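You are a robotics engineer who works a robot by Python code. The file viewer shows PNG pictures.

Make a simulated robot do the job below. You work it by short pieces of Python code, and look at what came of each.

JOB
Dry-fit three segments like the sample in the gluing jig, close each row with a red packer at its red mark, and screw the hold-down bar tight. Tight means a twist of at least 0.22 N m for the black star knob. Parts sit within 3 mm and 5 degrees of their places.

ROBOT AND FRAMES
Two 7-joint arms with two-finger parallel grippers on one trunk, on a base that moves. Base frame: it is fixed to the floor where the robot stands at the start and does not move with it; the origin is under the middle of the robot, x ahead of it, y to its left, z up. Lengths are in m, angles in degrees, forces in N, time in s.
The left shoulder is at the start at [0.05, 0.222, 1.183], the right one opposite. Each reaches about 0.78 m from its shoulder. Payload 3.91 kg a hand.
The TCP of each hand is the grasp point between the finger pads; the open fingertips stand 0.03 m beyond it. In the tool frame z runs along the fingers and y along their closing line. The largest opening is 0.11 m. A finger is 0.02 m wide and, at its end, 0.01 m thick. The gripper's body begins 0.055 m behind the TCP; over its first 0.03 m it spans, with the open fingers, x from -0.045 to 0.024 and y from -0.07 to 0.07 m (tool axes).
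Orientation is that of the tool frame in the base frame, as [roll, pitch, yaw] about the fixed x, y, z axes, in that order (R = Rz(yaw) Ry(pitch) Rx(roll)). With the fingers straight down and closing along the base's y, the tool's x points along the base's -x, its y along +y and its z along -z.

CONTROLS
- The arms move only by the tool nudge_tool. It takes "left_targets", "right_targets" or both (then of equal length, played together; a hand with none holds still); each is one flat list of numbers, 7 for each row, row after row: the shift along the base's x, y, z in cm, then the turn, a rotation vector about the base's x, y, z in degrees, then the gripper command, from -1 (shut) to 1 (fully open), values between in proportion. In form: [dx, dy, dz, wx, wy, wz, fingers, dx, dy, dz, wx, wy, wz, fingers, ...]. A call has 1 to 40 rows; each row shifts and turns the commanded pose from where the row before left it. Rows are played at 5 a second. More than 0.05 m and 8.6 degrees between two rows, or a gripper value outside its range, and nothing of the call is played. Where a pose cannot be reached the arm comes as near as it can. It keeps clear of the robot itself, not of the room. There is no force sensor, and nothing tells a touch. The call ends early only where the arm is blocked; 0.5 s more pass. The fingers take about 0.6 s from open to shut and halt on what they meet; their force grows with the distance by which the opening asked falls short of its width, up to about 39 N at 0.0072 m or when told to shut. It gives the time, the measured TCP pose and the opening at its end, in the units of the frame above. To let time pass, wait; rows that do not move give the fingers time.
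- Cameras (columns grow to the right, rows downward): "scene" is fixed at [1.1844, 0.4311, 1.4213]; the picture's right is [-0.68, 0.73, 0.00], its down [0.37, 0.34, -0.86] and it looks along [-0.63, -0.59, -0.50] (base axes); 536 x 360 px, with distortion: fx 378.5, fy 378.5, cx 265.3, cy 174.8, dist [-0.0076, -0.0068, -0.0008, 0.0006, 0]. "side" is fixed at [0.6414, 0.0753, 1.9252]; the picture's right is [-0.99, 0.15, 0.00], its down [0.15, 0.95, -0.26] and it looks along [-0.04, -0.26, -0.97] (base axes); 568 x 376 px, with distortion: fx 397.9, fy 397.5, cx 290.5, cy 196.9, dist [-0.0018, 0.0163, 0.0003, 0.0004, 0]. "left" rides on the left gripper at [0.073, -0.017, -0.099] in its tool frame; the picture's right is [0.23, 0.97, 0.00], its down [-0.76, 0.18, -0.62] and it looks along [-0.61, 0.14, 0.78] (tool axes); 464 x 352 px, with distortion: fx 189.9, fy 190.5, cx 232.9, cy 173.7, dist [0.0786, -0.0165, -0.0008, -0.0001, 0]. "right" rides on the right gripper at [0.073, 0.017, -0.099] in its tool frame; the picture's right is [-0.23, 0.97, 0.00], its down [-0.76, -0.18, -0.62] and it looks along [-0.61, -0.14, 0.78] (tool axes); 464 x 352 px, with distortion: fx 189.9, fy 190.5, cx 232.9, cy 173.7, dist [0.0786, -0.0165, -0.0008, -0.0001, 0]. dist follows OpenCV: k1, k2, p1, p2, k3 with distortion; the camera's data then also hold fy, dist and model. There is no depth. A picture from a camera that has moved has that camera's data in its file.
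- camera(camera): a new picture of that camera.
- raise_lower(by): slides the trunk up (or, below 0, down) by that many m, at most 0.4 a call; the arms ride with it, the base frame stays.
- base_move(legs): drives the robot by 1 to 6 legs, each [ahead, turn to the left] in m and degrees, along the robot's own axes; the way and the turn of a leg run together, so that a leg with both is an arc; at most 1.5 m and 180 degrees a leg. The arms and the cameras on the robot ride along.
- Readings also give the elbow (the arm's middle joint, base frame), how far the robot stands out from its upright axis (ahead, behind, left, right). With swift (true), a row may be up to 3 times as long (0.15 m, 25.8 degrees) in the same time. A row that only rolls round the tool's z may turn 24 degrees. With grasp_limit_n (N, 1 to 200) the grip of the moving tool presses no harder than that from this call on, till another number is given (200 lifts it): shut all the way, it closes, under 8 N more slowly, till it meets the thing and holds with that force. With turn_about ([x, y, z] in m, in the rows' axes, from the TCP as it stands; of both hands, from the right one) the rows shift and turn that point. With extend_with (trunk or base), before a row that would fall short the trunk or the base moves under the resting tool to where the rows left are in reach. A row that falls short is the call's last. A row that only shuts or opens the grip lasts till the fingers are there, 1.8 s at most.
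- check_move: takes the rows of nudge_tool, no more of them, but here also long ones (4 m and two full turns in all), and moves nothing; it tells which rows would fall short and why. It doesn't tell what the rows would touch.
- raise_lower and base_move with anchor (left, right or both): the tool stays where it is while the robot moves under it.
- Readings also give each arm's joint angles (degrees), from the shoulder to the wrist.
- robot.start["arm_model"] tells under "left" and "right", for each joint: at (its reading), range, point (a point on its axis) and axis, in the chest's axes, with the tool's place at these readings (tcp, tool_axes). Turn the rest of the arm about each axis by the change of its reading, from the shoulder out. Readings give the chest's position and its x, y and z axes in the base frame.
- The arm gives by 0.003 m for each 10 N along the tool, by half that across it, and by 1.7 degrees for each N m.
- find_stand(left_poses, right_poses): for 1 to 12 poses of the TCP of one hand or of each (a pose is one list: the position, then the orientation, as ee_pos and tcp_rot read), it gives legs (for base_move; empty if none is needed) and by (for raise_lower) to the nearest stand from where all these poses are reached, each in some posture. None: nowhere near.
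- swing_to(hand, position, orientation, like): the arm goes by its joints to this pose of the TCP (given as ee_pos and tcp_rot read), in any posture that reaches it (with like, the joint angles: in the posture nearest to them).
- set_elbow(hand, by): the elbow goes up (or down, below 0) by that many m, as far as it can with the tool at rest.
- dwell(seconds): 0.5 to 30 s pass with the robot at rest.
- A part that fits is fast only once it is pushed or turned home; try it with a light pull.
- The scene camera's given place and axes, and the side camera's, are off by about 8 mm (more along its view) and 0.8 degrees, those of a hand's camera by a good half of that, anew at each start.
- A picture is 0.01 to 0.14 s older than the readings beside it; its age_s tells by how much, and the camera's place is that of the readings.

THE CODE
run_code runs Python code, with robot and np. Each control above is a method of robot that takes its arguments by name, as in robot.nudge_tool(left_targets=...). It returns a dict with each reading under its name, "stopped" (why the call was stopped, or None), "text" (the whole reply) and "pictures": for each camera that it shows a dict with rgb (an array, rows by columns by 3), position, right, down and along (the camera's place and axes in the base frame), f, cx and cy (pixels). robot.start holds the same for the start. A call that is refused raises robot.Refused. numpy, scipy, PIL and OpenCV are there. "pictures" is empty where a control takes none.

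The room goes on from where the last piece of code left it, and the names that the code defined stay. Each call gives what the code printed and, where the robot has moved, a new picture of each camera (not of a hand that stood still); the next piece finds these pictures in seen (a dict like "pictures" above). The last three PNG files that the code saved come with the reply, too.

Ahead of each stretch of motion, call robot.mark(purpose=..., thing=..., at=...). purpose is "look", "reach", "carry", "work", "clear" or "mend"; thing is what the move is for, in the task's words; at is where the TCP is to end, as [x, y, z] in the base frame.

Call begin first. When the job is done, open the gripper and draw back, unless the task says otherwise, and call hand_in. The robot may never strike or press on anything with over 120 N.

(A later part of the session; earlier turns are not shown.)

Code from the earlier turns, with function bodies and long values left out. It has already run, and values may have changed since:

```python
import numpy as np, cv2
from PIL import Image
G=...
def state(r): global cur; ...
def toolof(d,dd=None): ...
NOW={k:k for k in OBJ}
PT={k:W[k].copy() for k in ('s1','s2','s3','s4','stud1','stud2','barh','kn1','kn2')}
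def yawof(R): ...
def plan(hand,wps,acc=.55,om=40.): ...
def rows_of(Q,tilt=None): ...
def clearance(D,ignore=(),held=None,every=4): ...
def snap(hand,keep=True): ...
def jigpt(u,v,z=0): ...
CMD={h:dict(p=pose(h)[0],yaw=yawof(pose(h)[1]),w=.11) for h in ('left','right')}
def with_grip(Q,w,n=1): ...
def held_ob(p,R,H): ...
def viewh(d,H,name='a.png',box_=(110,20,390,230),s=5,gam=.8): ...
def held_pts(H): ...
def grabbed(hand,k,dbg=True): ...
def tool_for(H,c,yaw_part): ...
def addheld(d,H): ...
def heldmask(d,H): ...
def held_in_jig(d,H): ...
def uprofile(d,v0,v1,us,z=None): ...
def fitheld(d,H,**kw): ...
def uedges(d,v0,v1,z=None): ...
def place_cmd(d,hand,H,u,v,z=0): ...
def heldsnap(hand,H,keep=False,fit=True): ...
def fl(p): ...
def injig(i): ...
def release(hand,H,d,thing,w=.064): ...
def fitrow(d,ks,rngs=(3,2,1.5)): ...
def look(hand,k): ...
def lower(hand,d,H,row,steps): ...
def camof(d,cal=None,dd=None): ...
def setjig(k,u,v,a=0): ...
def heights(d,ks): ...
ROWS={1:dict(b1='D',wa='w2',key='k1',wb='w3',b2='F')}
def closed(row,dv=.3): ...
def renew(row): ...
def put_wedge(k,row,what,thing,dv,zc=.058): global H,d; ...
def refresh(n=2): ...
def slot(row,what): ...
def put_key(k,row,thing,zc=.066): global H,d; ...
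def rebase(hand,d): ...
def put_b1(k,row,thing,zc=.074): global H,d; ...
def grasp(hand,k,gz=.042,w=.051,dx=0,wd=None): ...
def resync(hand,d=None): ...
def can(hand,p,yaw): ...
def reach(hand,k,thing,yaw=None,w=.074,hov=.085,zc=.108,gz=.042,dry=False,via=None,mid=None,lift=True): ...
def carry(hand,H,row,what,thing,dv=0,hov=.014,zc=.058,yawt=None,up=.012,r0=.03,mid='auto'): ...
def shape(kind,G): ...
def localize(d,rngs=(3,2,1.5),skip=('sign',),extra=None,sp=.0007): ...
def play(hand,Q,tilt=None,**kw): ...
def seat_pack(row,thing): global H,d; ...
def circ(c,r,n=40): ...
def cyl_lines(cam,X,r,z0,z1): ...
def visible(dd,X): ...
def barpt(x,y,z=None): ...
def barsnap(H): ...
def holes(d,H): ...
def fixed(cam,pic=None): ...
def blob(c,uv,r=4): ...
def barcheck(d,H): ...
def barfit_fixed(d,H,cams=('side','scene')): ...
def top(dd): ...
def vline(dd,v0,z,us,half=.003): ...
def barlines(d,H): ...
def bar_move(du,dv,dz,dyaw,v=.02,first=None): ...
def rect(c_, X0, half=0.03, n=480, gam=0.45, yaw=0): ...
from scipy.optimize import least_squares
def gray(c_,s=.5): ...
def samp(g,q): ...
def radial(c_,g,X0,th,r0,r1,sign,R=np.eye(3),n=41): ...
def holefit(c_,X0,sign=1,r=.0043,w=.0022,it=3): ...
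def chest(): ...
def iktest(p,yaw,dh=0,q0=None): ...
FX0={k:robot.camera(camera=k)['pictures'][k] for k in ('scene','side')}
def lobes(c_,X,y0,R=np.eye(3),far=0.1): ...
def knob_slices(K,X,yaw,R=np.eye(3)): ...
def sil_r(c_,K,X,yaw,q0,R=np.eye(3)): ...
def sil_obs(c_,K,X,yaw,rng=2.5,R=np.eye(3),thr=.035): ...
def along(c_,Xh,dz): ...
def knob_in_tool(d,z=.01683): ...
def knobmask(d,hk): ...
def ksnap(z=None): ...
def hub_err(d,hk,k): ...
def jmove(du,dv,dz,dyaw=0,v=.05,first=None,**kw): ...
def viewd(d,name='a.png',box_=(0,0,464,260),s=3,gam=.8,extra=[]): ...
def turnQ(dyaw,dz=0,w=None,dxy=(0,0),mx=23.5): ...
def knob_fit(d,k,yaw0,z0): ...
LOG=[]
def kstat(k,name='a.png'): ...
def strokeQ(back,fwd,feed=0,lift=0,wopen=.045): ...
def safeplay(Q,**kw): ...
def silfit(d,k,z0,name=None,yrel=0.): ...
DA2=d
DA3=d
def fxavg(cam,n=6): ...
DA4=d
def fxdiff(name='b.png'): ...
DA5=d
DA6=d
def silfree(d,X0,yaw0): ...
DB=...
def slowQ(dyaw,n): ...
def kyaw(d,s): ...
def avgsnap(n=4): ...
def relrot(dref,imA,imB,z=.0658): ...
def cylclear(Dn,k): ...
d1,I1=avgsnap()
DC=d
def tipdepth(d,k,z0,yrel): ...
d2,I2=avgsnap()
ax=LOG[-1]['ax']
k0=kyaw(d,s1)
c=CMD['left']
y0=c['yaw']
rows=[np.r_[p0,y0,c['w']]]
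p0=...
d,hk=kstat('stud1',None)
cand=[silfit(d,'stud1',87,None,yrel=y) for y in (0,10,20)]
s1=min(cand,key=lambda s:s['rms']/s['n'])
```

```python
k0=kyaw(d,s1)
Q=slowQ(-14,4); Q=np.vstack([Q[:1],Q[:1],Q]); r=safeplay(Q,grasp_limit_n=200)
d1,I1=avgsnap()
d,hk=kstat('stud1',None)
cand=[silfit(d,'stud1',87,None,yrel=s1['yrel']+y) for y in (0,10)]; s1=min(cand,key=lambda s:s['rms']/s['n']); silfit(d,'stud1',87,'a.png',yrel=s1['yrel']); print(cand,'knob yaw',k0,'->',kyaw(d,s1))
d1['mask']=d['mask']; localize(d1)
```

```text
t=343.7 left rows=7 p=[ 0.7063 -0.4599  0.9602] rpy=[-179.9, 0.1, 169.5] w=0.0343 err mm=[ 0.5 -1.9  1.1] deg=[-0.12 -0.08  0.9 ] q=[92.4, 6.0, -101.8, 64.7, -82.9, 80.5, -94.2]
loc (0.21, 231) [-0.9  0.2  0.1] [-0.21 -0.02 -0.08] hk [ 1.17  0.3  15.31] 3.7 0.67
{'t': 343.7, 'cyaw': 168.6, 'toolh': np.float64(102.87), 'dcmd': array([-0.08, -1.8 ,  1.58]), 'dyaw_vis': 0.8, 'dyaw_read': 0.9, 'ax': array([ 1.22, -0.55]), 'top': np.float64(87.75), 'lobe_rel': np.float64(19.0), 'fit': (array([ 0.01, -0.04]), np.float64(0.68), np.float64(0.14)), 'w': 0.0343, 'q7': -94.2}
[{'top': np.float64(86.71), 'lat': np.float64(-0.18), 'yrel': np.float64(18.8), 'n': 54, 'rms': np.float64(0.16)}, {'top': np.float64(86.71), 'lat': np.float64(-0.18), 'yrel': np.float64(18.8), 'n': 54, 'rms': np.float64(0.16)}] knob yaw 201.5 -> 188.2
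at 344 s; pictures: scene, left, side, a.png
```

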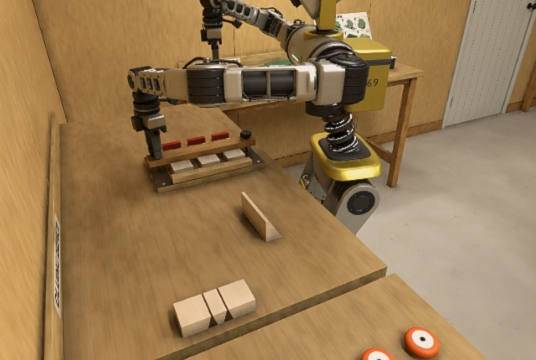

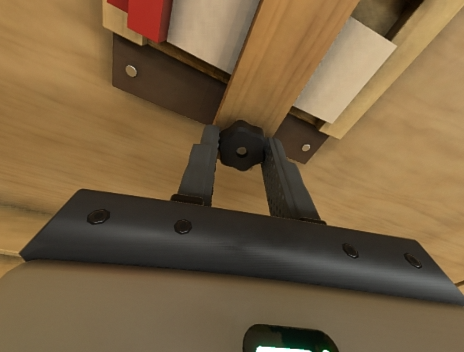

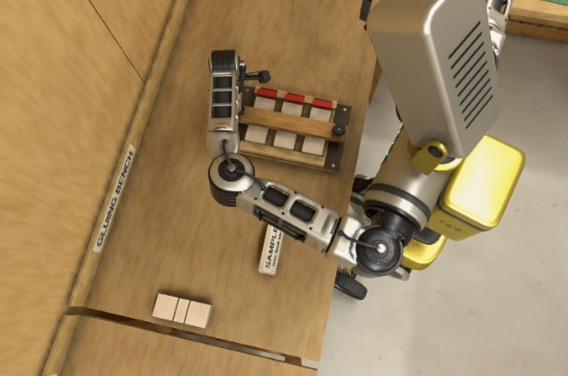

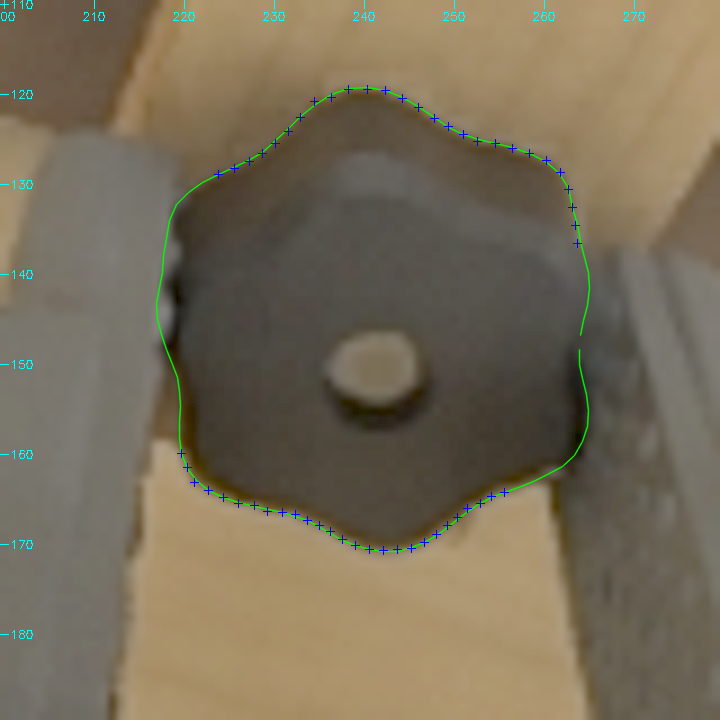

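```python
k0=kyaw(d,s1)
r=safeplay(slowQ(-9,3)[1:])
d1,I1=avgsnap()
d,hk=kstat('stud1',None); s1=silfit(d,'stud1',87,'a.png',yrel=s1['yrel']); print(s1,'knob yaw',k0,'->',kyaw(d,s1))
d1['mask']=d['mask']; localize(d1)
if LOG[-1]['dyaw_vis']+LOG[-1]['dyaw_read']>1.9:
    c=CMD['left']; p0=c['p'].copy(); y0=c['yaw']
    robot.mark(purpose='clear',thing='black star knob',at=[float(p0[0]),float(p0[1]),float(p0[2]+.12)])
    r=play('left',np.array([np.r_[p0,y0,0.],np.r_[p0,y0,.05]]))
    d2,I2=avgsnap(); print('spring-back',relrot(d1,I1,I2))
    d,hk=kstat('stud1',None); s1=silfit(d,'stud1',87,'a.png',yrel=s1['yrel']); print(s1,'knob yaw',kyaw(d,s1)); print(tipdepth(d,'stud1',87,s1['yrel']))
    viewd(d,'b.png')
```

```text
t=344.5 left rows=3 p=[ 0.7076 -0.4604  0.96  ] rpy=[-179.8, 0.1, 160.5] w=0.0343 err mm=[ 1.8 -2.4  0.9] deg=[-0.22 -0.03  0.9 ] q=[92.2, 6.0, -101.4, 64.7, -83.2, 80.7, -103.0]
loc (0.23, 243) [-1.1  0.4  0.5] [-0.2   0.08  0.09] hk [ 1.17  0.43 15.31] 3.72 0.71
{'t': 344.5, 'cyaw': 159.6, 'toolh': np.float64(102.71), 'dcmd': array([-0.02, -1.95,  1.41]), 'dyaw_vis': 1.02, 'dyaw_read': 0.9, 'ax': array([ 1.2, -0.7]), 'top': np.float64(87.77), 'lobe_rel': np.float64(19.0), 'fit': (array([0.01, 0.15]), np.float64(0.71), np.float64(0.19)), 'w': 0.0343, 'q7': -103.0}
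{'top': np.float64(86.7), 'lat': np.float64(-0.14), 'yrel': np.float64(19.0), 'n': 53, 'rms': np.float64(0.18)} knob yaw 188.2 -> 179.6
t=345.1 left rows=1 p=[ 0.7057 -0.4588  0.9604] rpy=[179.8, 0.3, 159.5] w=0.0499 err mm=[-0.1 -0.8  1.3] deg=[ 0.08 -0.35 -0.1 ] q=[92.3, 6.0, -101.6, 65.2, -83.4, 80.9, -103.5]
spring-back (array([-1.278, -1.312,  1.892, -0.344,  0.998]), 5157)
loc (0.26, 247) [-1.3  0.3 -0.3] [-0.19  0.01 -0.14] hk [-1.2  -0.68 15.32] 3.72 0.69
{'t': 345.1, 'cyaw': 159.6, 'toolh': np.float64(102.56), 'dcmd': array([-1.83, -0.48,  1.26]), 'dyaw_vis': -0.22, 'dyaw_read': -0.1, 'ax': array([-0.45,  0.87]), 'top': np.float64(87.85), 'lobe_rel': np.float64(20.6), 'fit': (array([-0.01, -0.14]), np.float64(0.71), np.float64(0.21)), 'w': 0.0499, 'q7': -103.5}
{'top': np.float64(86.71), 'lat': np.float64(-0.11), 'yrel': np.float64(19.8), 'n': 84, 'rms': np.float64(0.25)} knob yaw 179.2
(np.float64(2.31), np.float64(0.1), np.float64(86.71), 0.25)
at 345 s; pictures: scene, left, side, a.png, b.png
```

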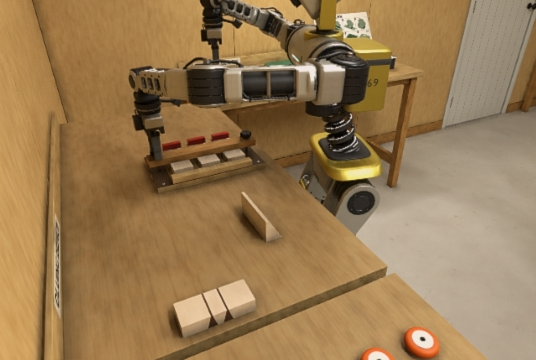

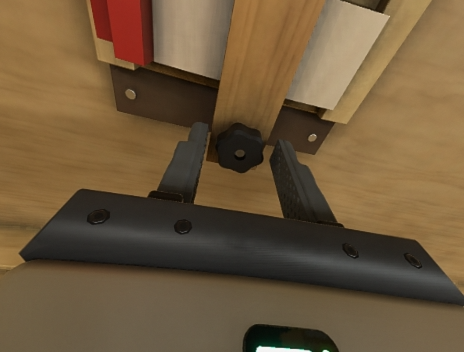

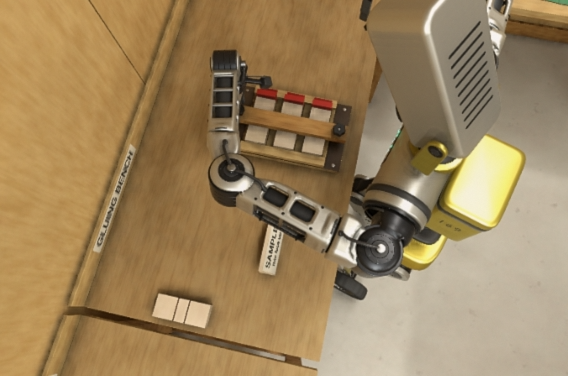

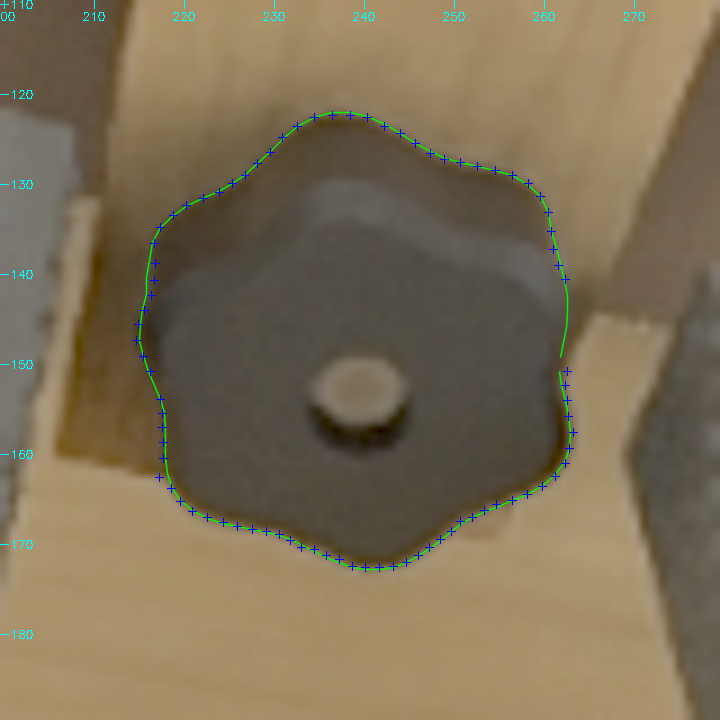

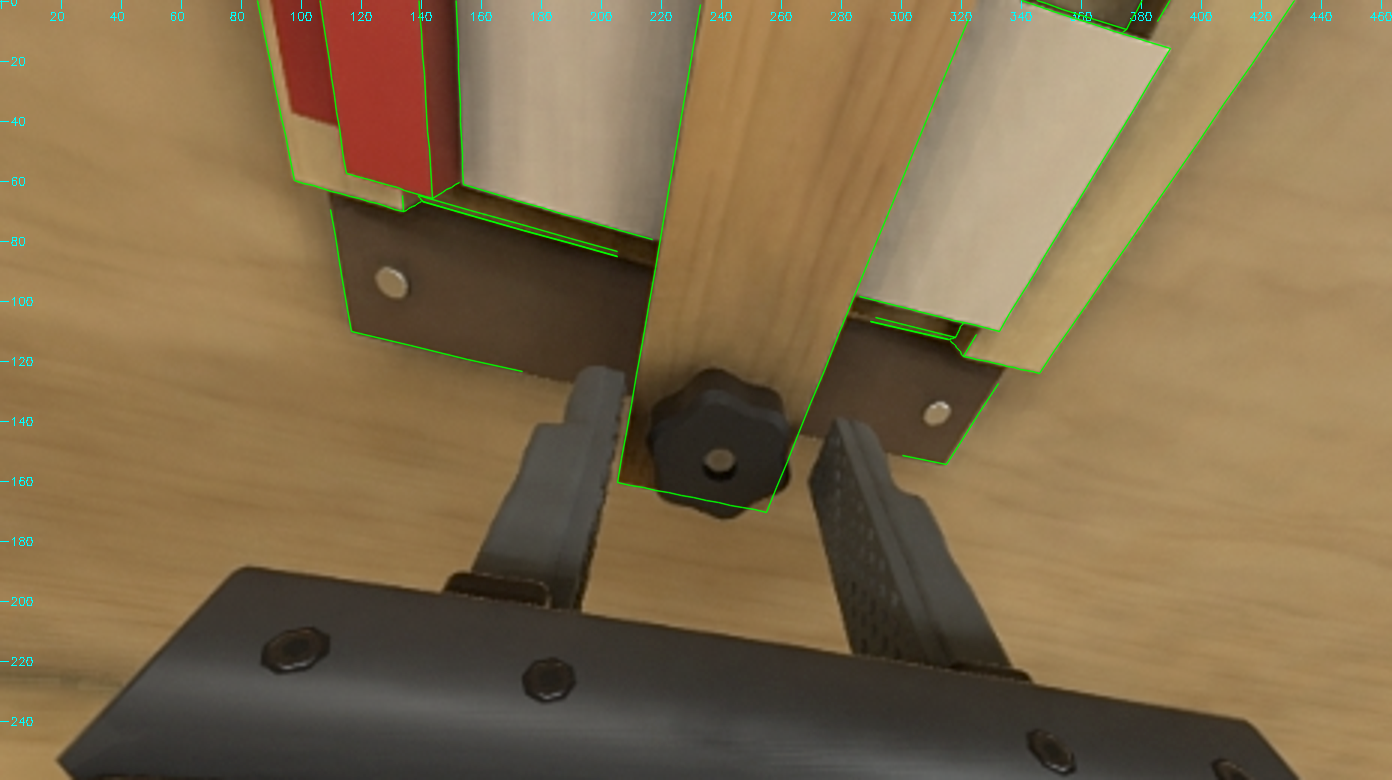

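```python
c=CMD['left']; p0=c['p'].copy(); y0=c['yaw']; k0=kyaw(d,s1); p1=p0+[.0004,-.0007,0]
robot.mark(purpose='work',thing='black star knob',at=[float(v) for v in np.r_[PT['stud1'][:2],G['zt']+.1025]])
r=play('left',np.array([np.r_[p0,y0,c['w']],np.r_[p1,y0+3.5,.042],np.r_[p1,y0+3.5,0.]]),grasp_limit_n=22)
d0,I0=avgsnap(); d,hk=kstat('stud1',None); s1=silfit(d,'stud1',87,None,yrel=16); print(s1,'knob yaw',k0,'->',kyaw(d,s1)); k0=kyaw(d,s1); q0_=np.array(cur['left_joint angles'])
Q=slowQ(-12,4); Q=np.vstack([Q,Q[-1:]]); r=safeplay(Q)
d1,I1=avgsnap(); d,hk=kstat('stud1',None)
cand=[silfit(d,'stud1',87,None,yrel=s1['yrel']+y) for y in (0,10)]; s1=min(cand,key=lambda s:s['rms']/s['n']); silfit(d,'stud1',87,'a.png',yrel=s1['yrel']); print(s1,'knob yaw',k0,'->',kyaw(d,s1),'dq',np.array(cur['left_joint angles'])-q0_)
d1['mask']=d['mask']; localize(d1)
```

```text
t=346.1 left rows=2 p=[ 0.7061 -0.4595  0.9611] rpy=[179.7, 0.2, 163.2] w=0.0343 err mm=[-0.1 -0.8  2. ] deg=[ 0.23 -0.28  0.1 ] q=[92.3, 5.7, -101.6, 64.6, -83.3, 80.9, -100.2]
loc (0.23, 252) [-0.3 -0.5 -0.3] [-0.17  0.06 -0.14] hk [ 0.16  0.35 15.31] 3.67 0.7
{'t': 346.1, 'cyaw': 163.1, 'toolh': np.float64(102.72), 'dcmd': array([-1.38, -1.14,  1.42]), 'dyaw_vis': -0.05, 'dyaw_read': 0.1, 'ax': array([ 0.35, -0.44]), 'top': np.float64(87.82), 'lobe_rel': np.float64(16.5), 'fit': (array([ 0.  , -0.06]), np.float64(0.7), np.float64(0.11)), 'w': 0.0343, 'q7': -100.2}
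{'top': np.float64(86.68), 'lat': np.float64(-0.17), 'yrel': np.float64(16.4), 'n': 54, 'rms': np.float64(0.15)} knob yaw 179.2 -> 179.5
t=347.4 left rows=6 p=[ 0.7063 -0.4597  0.9611] rpy=[179.8, 0.0, 152.1] w=0.0342 err mm=[ 0.1 -1.   2. ] deg=[ 0.18 -0.1   1.  ] q=[92.0, 5.8, -101.0, 64.4, -83.5, 81.2, -111.6]
loc (0.23, 240) [-0.7 -0.2 -0.5] [-0.26  0.04 -0.13] hk [ 0.35  0.24 15.31] 3.7 0.67
{'t': 347.4, 'cyaw': 151.1, 'toolh': np.float64(102.74), 'dcmd': array([-1.28, -1.15,  1.44]), 'dyaw_vis': 0.84, 'dyaw_read': 1.0, 'ax': array([ 0.39, -0.49]), 'top': np.float64(87.74), 'lobe_rel': np.float64(17.6), 'fit': (array([-0.01, -0.06]), np.float64(0.67), np.float64(0.14)), 'w': 0.0342, 'q7': -111.6}
{'top': np.float64(86.7), 'lat': np.float64(-0.08), 'yrel': np.float64(17.6), 'n': 53, 'rms': np.float64(0.11)} knob yaw 179.5 -> 169.5 dq [ -0.3   0.1   0.6  -0.2  -0.2   0.3 -11.4]
at 347 s; pictures: scene, left, side, a.png
```

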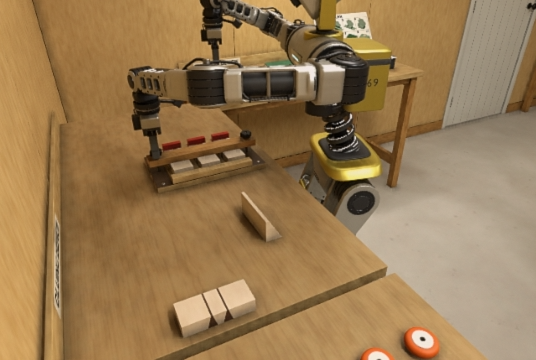

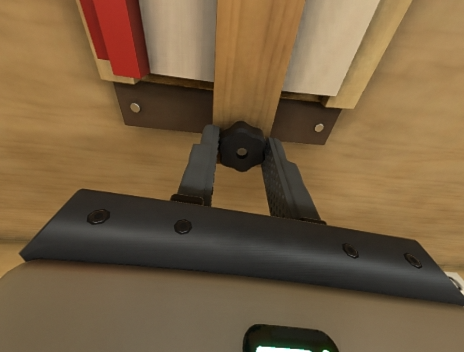

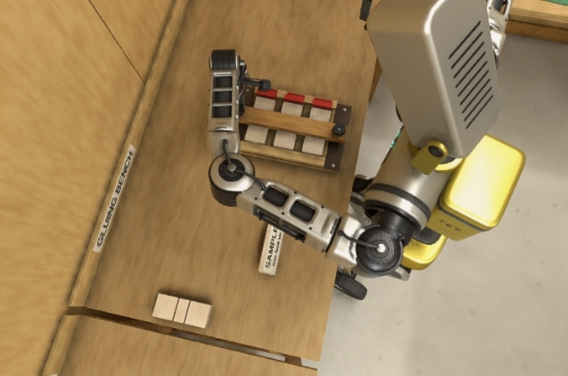

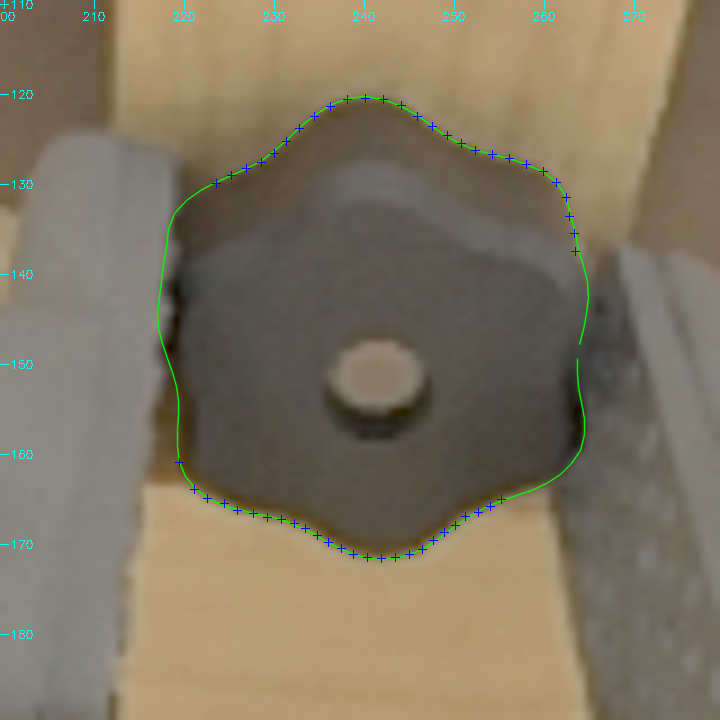

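```python
c=CMD['left']; p0=c['p'].copy(); y0=c['yaw']; end=jigpt(.07,.17,.25); print(end)
robot.mark(purpose='clear',thing='black star knob',at=[float(v) for v in end])
r=play('left',np.array([np.r_[p0,y0,0.],np.r_[p0,y0,.052]]),grasp_limit_n=200)
d2,I2=avgsnap(); print('spring-back',relrot(d1,I1,I2))
d,hk=kstat('stud1',None); s1=silfit(d,'stud1',87,None,yrel=s1['yrel']); print(s1,'knob yaw',kyaw(d,s1))
wps=[dict(p=p0+[0,0,.06],yaw=y0,w=.07,v=.12,r=.03),dict(p=end,yaw=y0+10,w=.11,v=.25)]
Q,Dn=plan('left',wps); cl=clearance(Dn,ignore=('kn1','kn2')); print(len(Q),cl,cylclear(Dn,'kn1'))
t_=robot.check_move(left_targets=fl(rows_of(Q).ravel()))['text']; print(t_)
if t_.startswith('every') and min(cl.values())>2 and cylclear(Dn,'kn1')>3:
    r=play('left',Q)
    FE={k:fxavg(k,8) for k in ('scene','side')}
    a=Image.fromarray(FE['scene'][115:195,135:275].astype(np.uint8)).resize((1260,720),Image.BICUBIC); a.save('a.png')
    b=Image.fromarray(FE['side'][75:180,215:360].astype(np.uint8)).resize((1305,945),Image.BICUBIC); b.save('b.png')
```

```text
[ 0.6985 -0.2833  1.1078]
t=348.1 left rows=1 p=[ 0.7071 -0.4596  0.9603] rpy=[179.9, 0.1, 151.3] w=0.0523 err mm=[ 0.9 -0.9  1.2] deg=[ 0.04 -0.14  0.2 ] q=[92.0, 5.8, -101.0, 64.4, -83.6, 81.2, -112.4]
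spring-back (array([-0.878,  0.488,  0.288, -0.046,  0.999]), 5391)
loc (0.21, 238) [-1.3  0.4 -0.4] [-0.17  0.05 -0.15] hk [ 0.69 -0.04 15.31] 3.73 0.58
{'t': 348.1, 'cyaw': 151.1, 'toolh': np.float64(102.69), 'dcmd': array([-0.83, -0.87,  1.39]), 'dyaw_vis': -0.04, 'dyaw_read': 0.2, 'ax': array([ 0.85, -0.21]), 'top': np.float64(87.66), 'lobe_rel': np.float64(17.8), 'fit': (array([0.03, 0.15]), np.float64(0.63), np.float64(0.65)), 'w': 0.0523, 'q7': -112.4}
{'top': np.float64(86.69), 'lat': np.float64(-0.07), 'yrel': np.float64(18.1), 'n': 84, 'rms': np.float64(0.22)} knob yaw 169.2
10 {'bar': 5.5, 'stud1': 14.9, 'w6': 25.1, 'k3': 25.1} 6.6
every row is in reach
t=350.2 left rows=9 p=[ 0.698  -0.2825  1.1092] rpy=[-180.0, -0.1, 161.1] w=0.1093 err mm=[-0.5  0.8  1.4] deg=[ 0.03  0.09 -0.  ] q=[112.1, 39.3, -95.2, 107.5, -71.0, 93.3, -92.5]
at 350 s; pictures: scene, left, side, a.png, b.png
```

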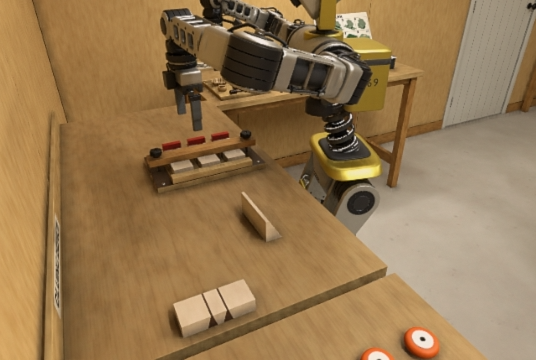

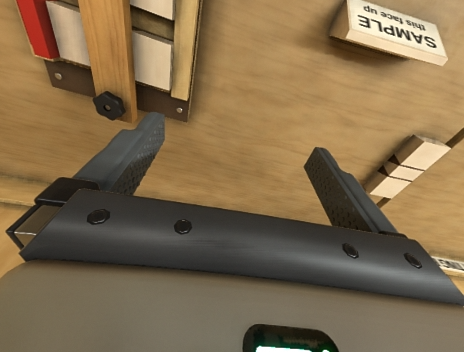

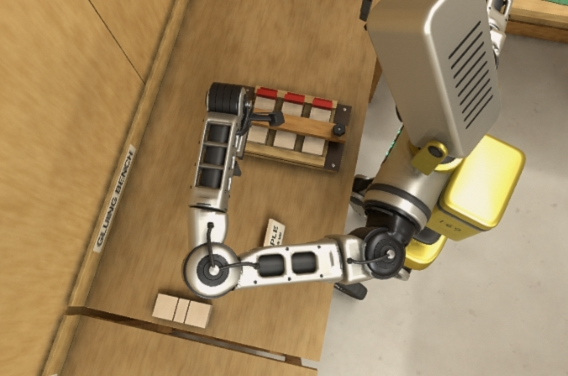

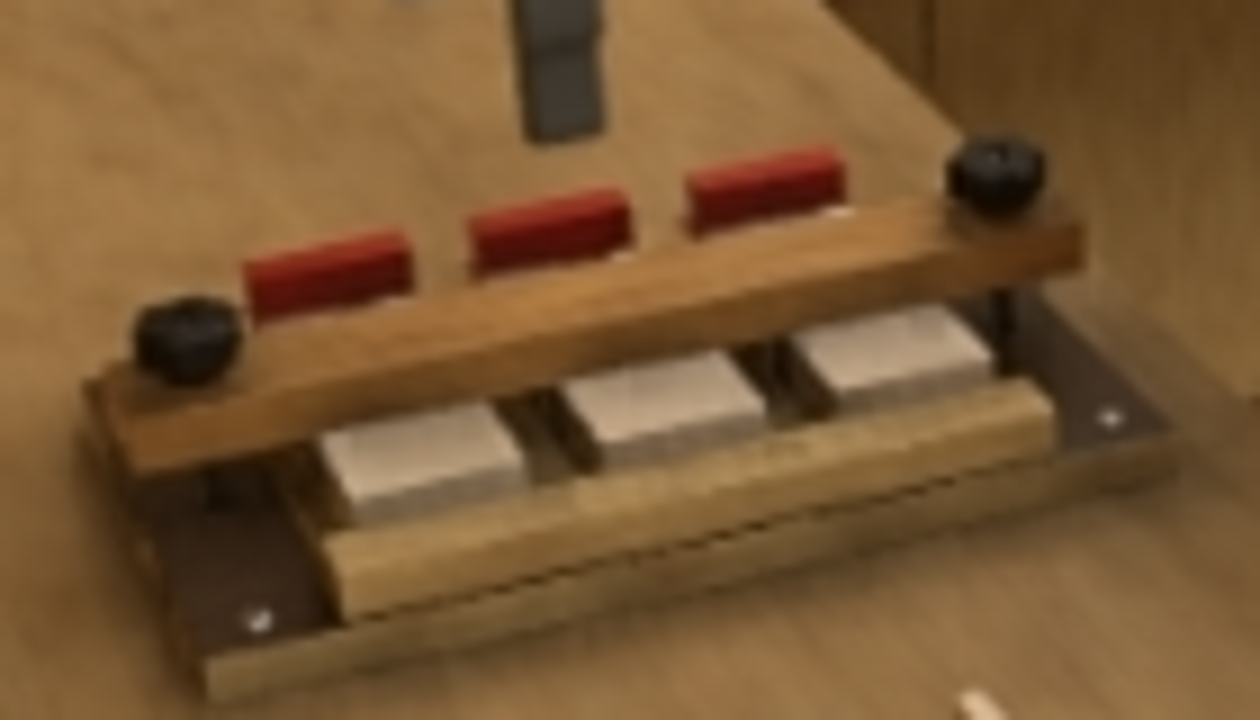

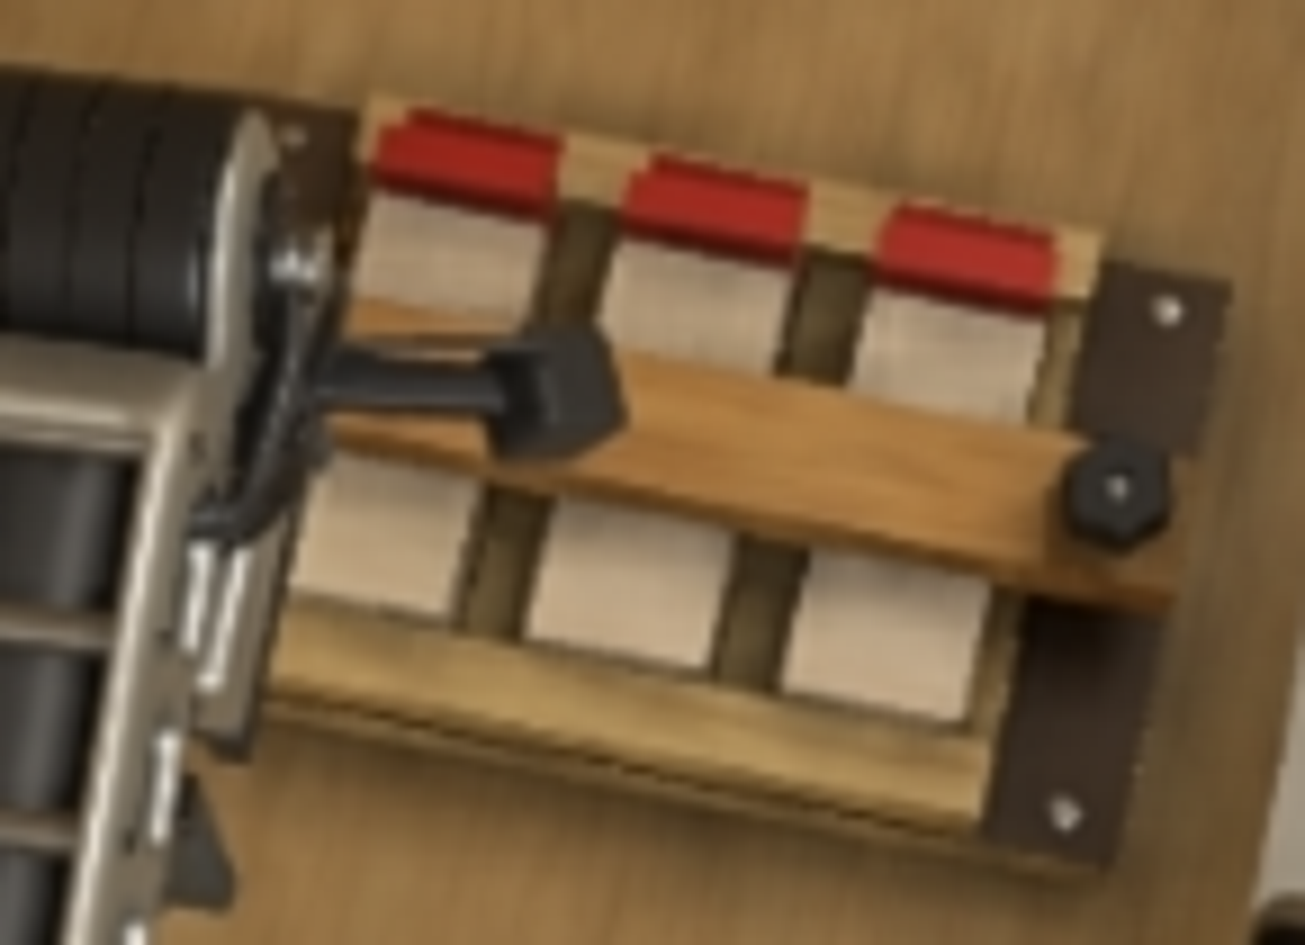

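```python
rows=[]
for k,bx in (('scene',(135,115,295,340)),('side',(145,80,360,335))):
    x0,y0,x1,y1=bx; a=FX0[k]['rgb'][y0:y1,x0:x1].astype(float); b=FE[k][y0:y1,x0:x1]; b=b*np.median(a)/np.median(b)
    im=np.clip(128+3*(b-a),0,255).astype(np.uint8); rows.append(np.array(Image.fromarray(im).resize((int(im.shape[1]*900/im.shape[0]),900),Image.BICUBIC)))
Image.fromarray(np.hstack(rows)).save('a.png')
d=snap('left',keep=False); print(localize(d)); viewd(d,'b.png')
dr=snap('right',keep=False); Image.fromarray(dr['raw']['rgb']).resize((928,704),Image.BICUBIC).save('c.png')
for r_ in ROWS: print(r_,{w:injig(NOW[k]) for w,k in ROWS[r_].items() if k in NOW})
print(cur['left_gripper_width'],cur['right_gripper_width'])
```

```text
(0.39, 415)
1 {'b1': ([-0.5, 50.4], 0.0), 'wa': ([0.3, 22.9], 0.1), 'key': ([0.3, 8.4], 0.0), 'wb': ([-0.5, -6.0], 0.0), 'b2': ([0.5, -34.2], 0.1), 'pack': ([0.1, -68.4], 0.1)}
0 {'b1': ([-80.4, 50.3], 0.0), 'wa': ([-80.1, 22.9], 0.0), 'key': ([-79.3, 8.4], -0.1), 'wb': ([-81.3, -6.3], 0.4), 'b2': ([-80.2, -34.1], -0.1), 'pack': ([-80.3, -68.1], -0.3)}
2 {'b1': ([80.3, 50.4], -0.1), 'wa': ([80.5, 22.9], -0.1), 'key': ([80.5, 8.4], -0.1), 'wb': ([80.3, -6.0], -0.1), 'b2': ([79.6, -33.4], -0.2), 'pack': ([79.3, -68.0], -0.2)}
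0.1093 0.1099
at 350 s; pictures: a.png, b.png, c.png
```

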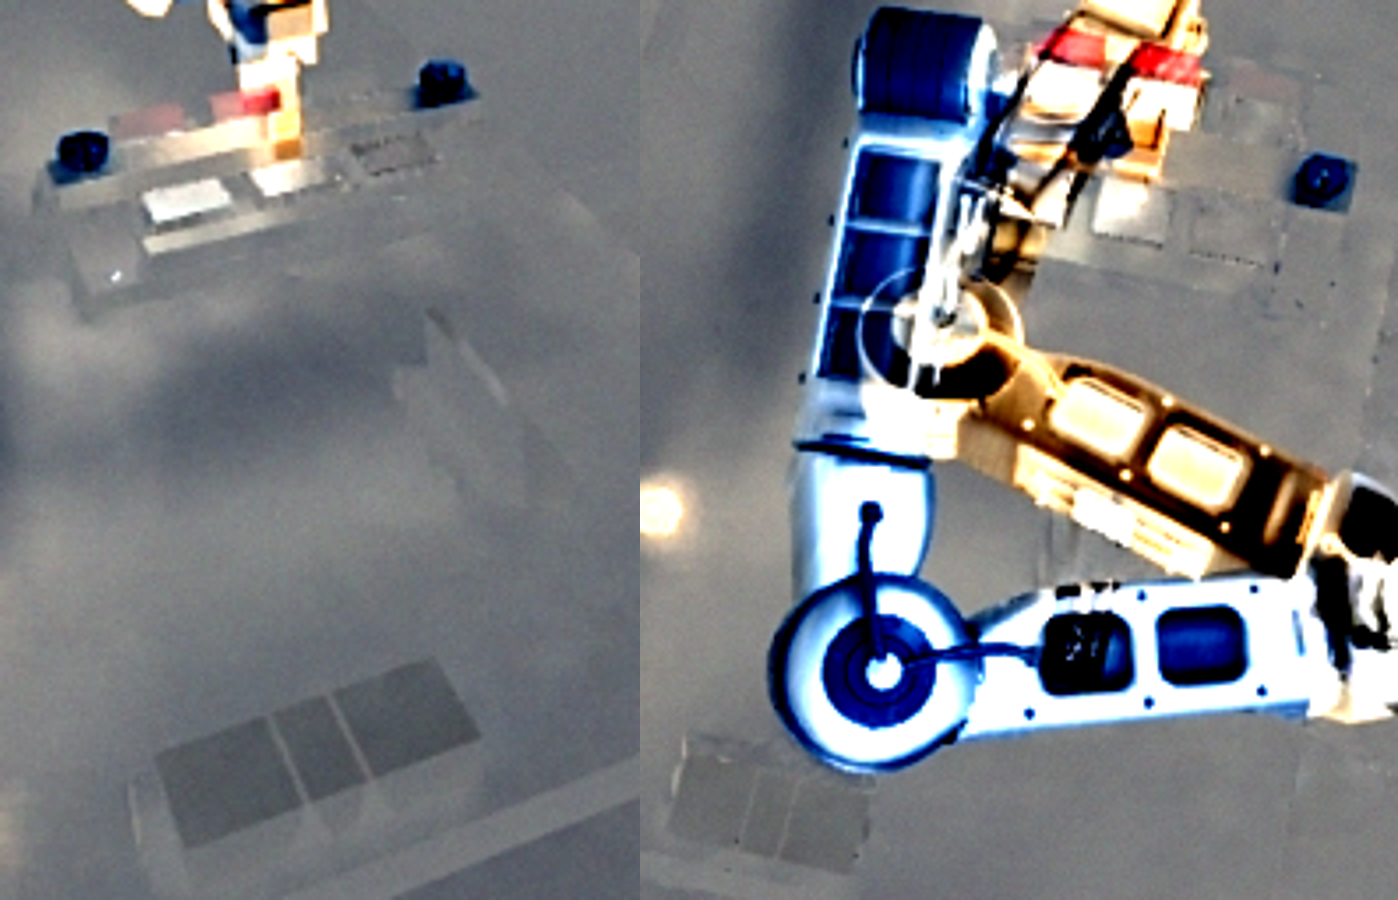

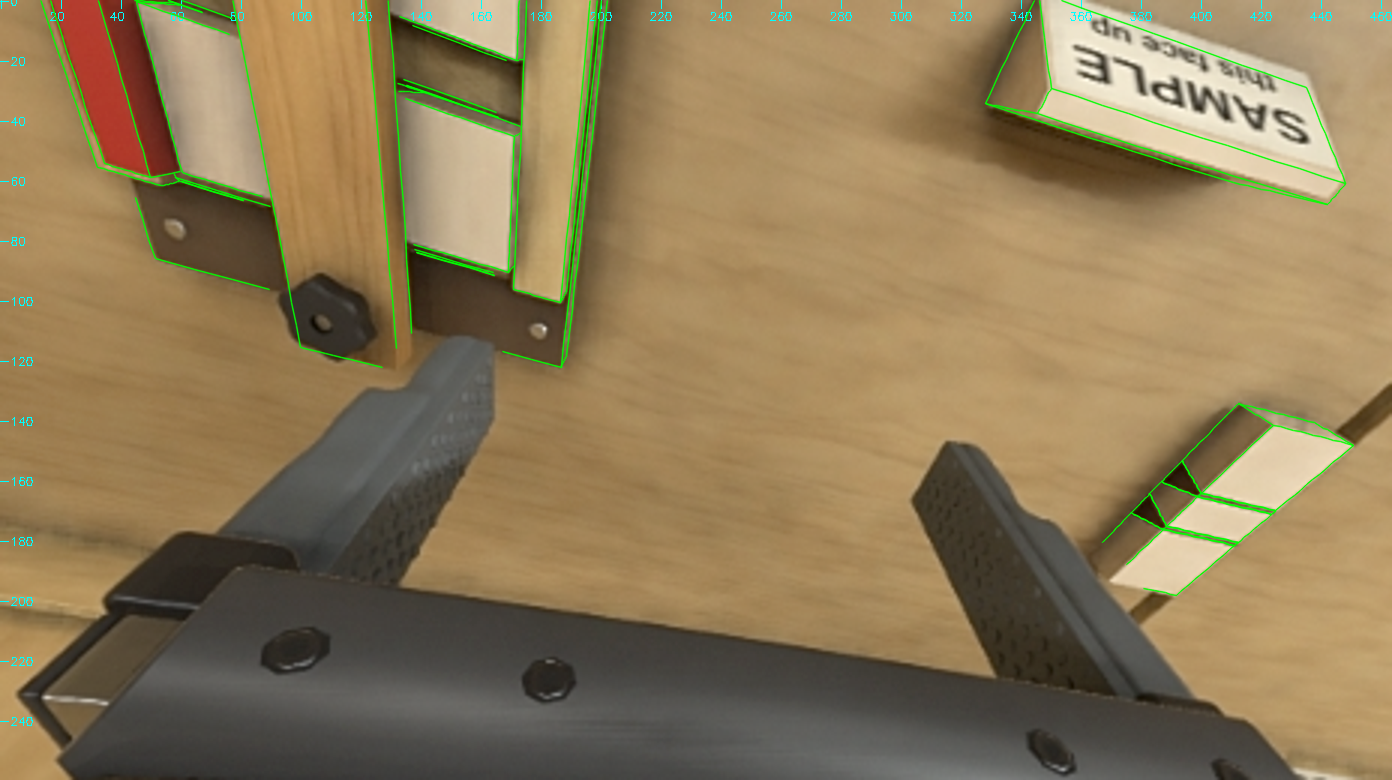

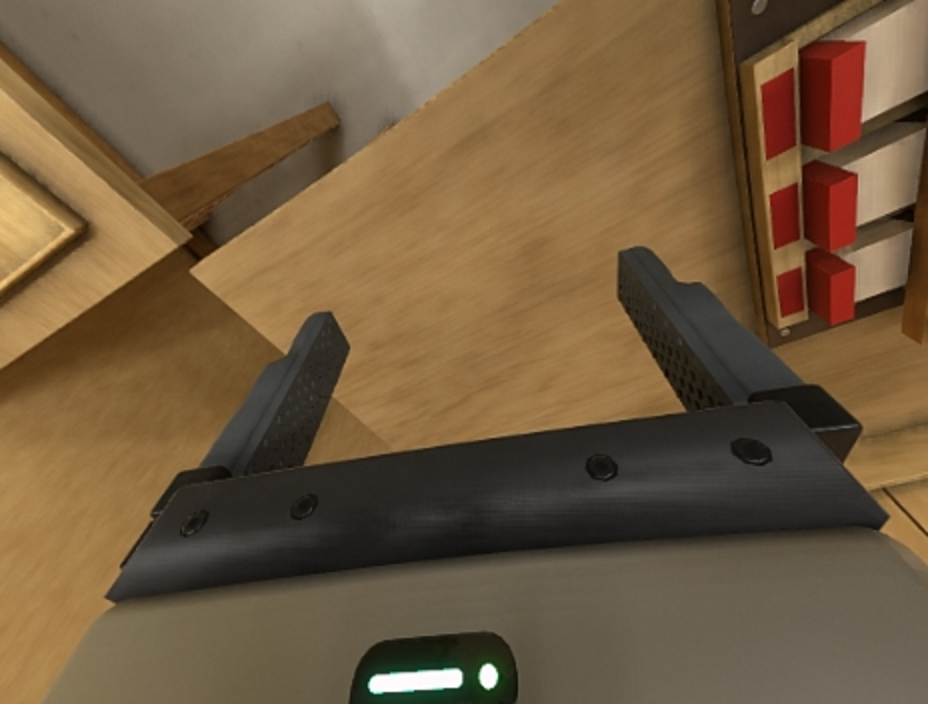

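Request:
hand_in()

```text
Handed in.
```

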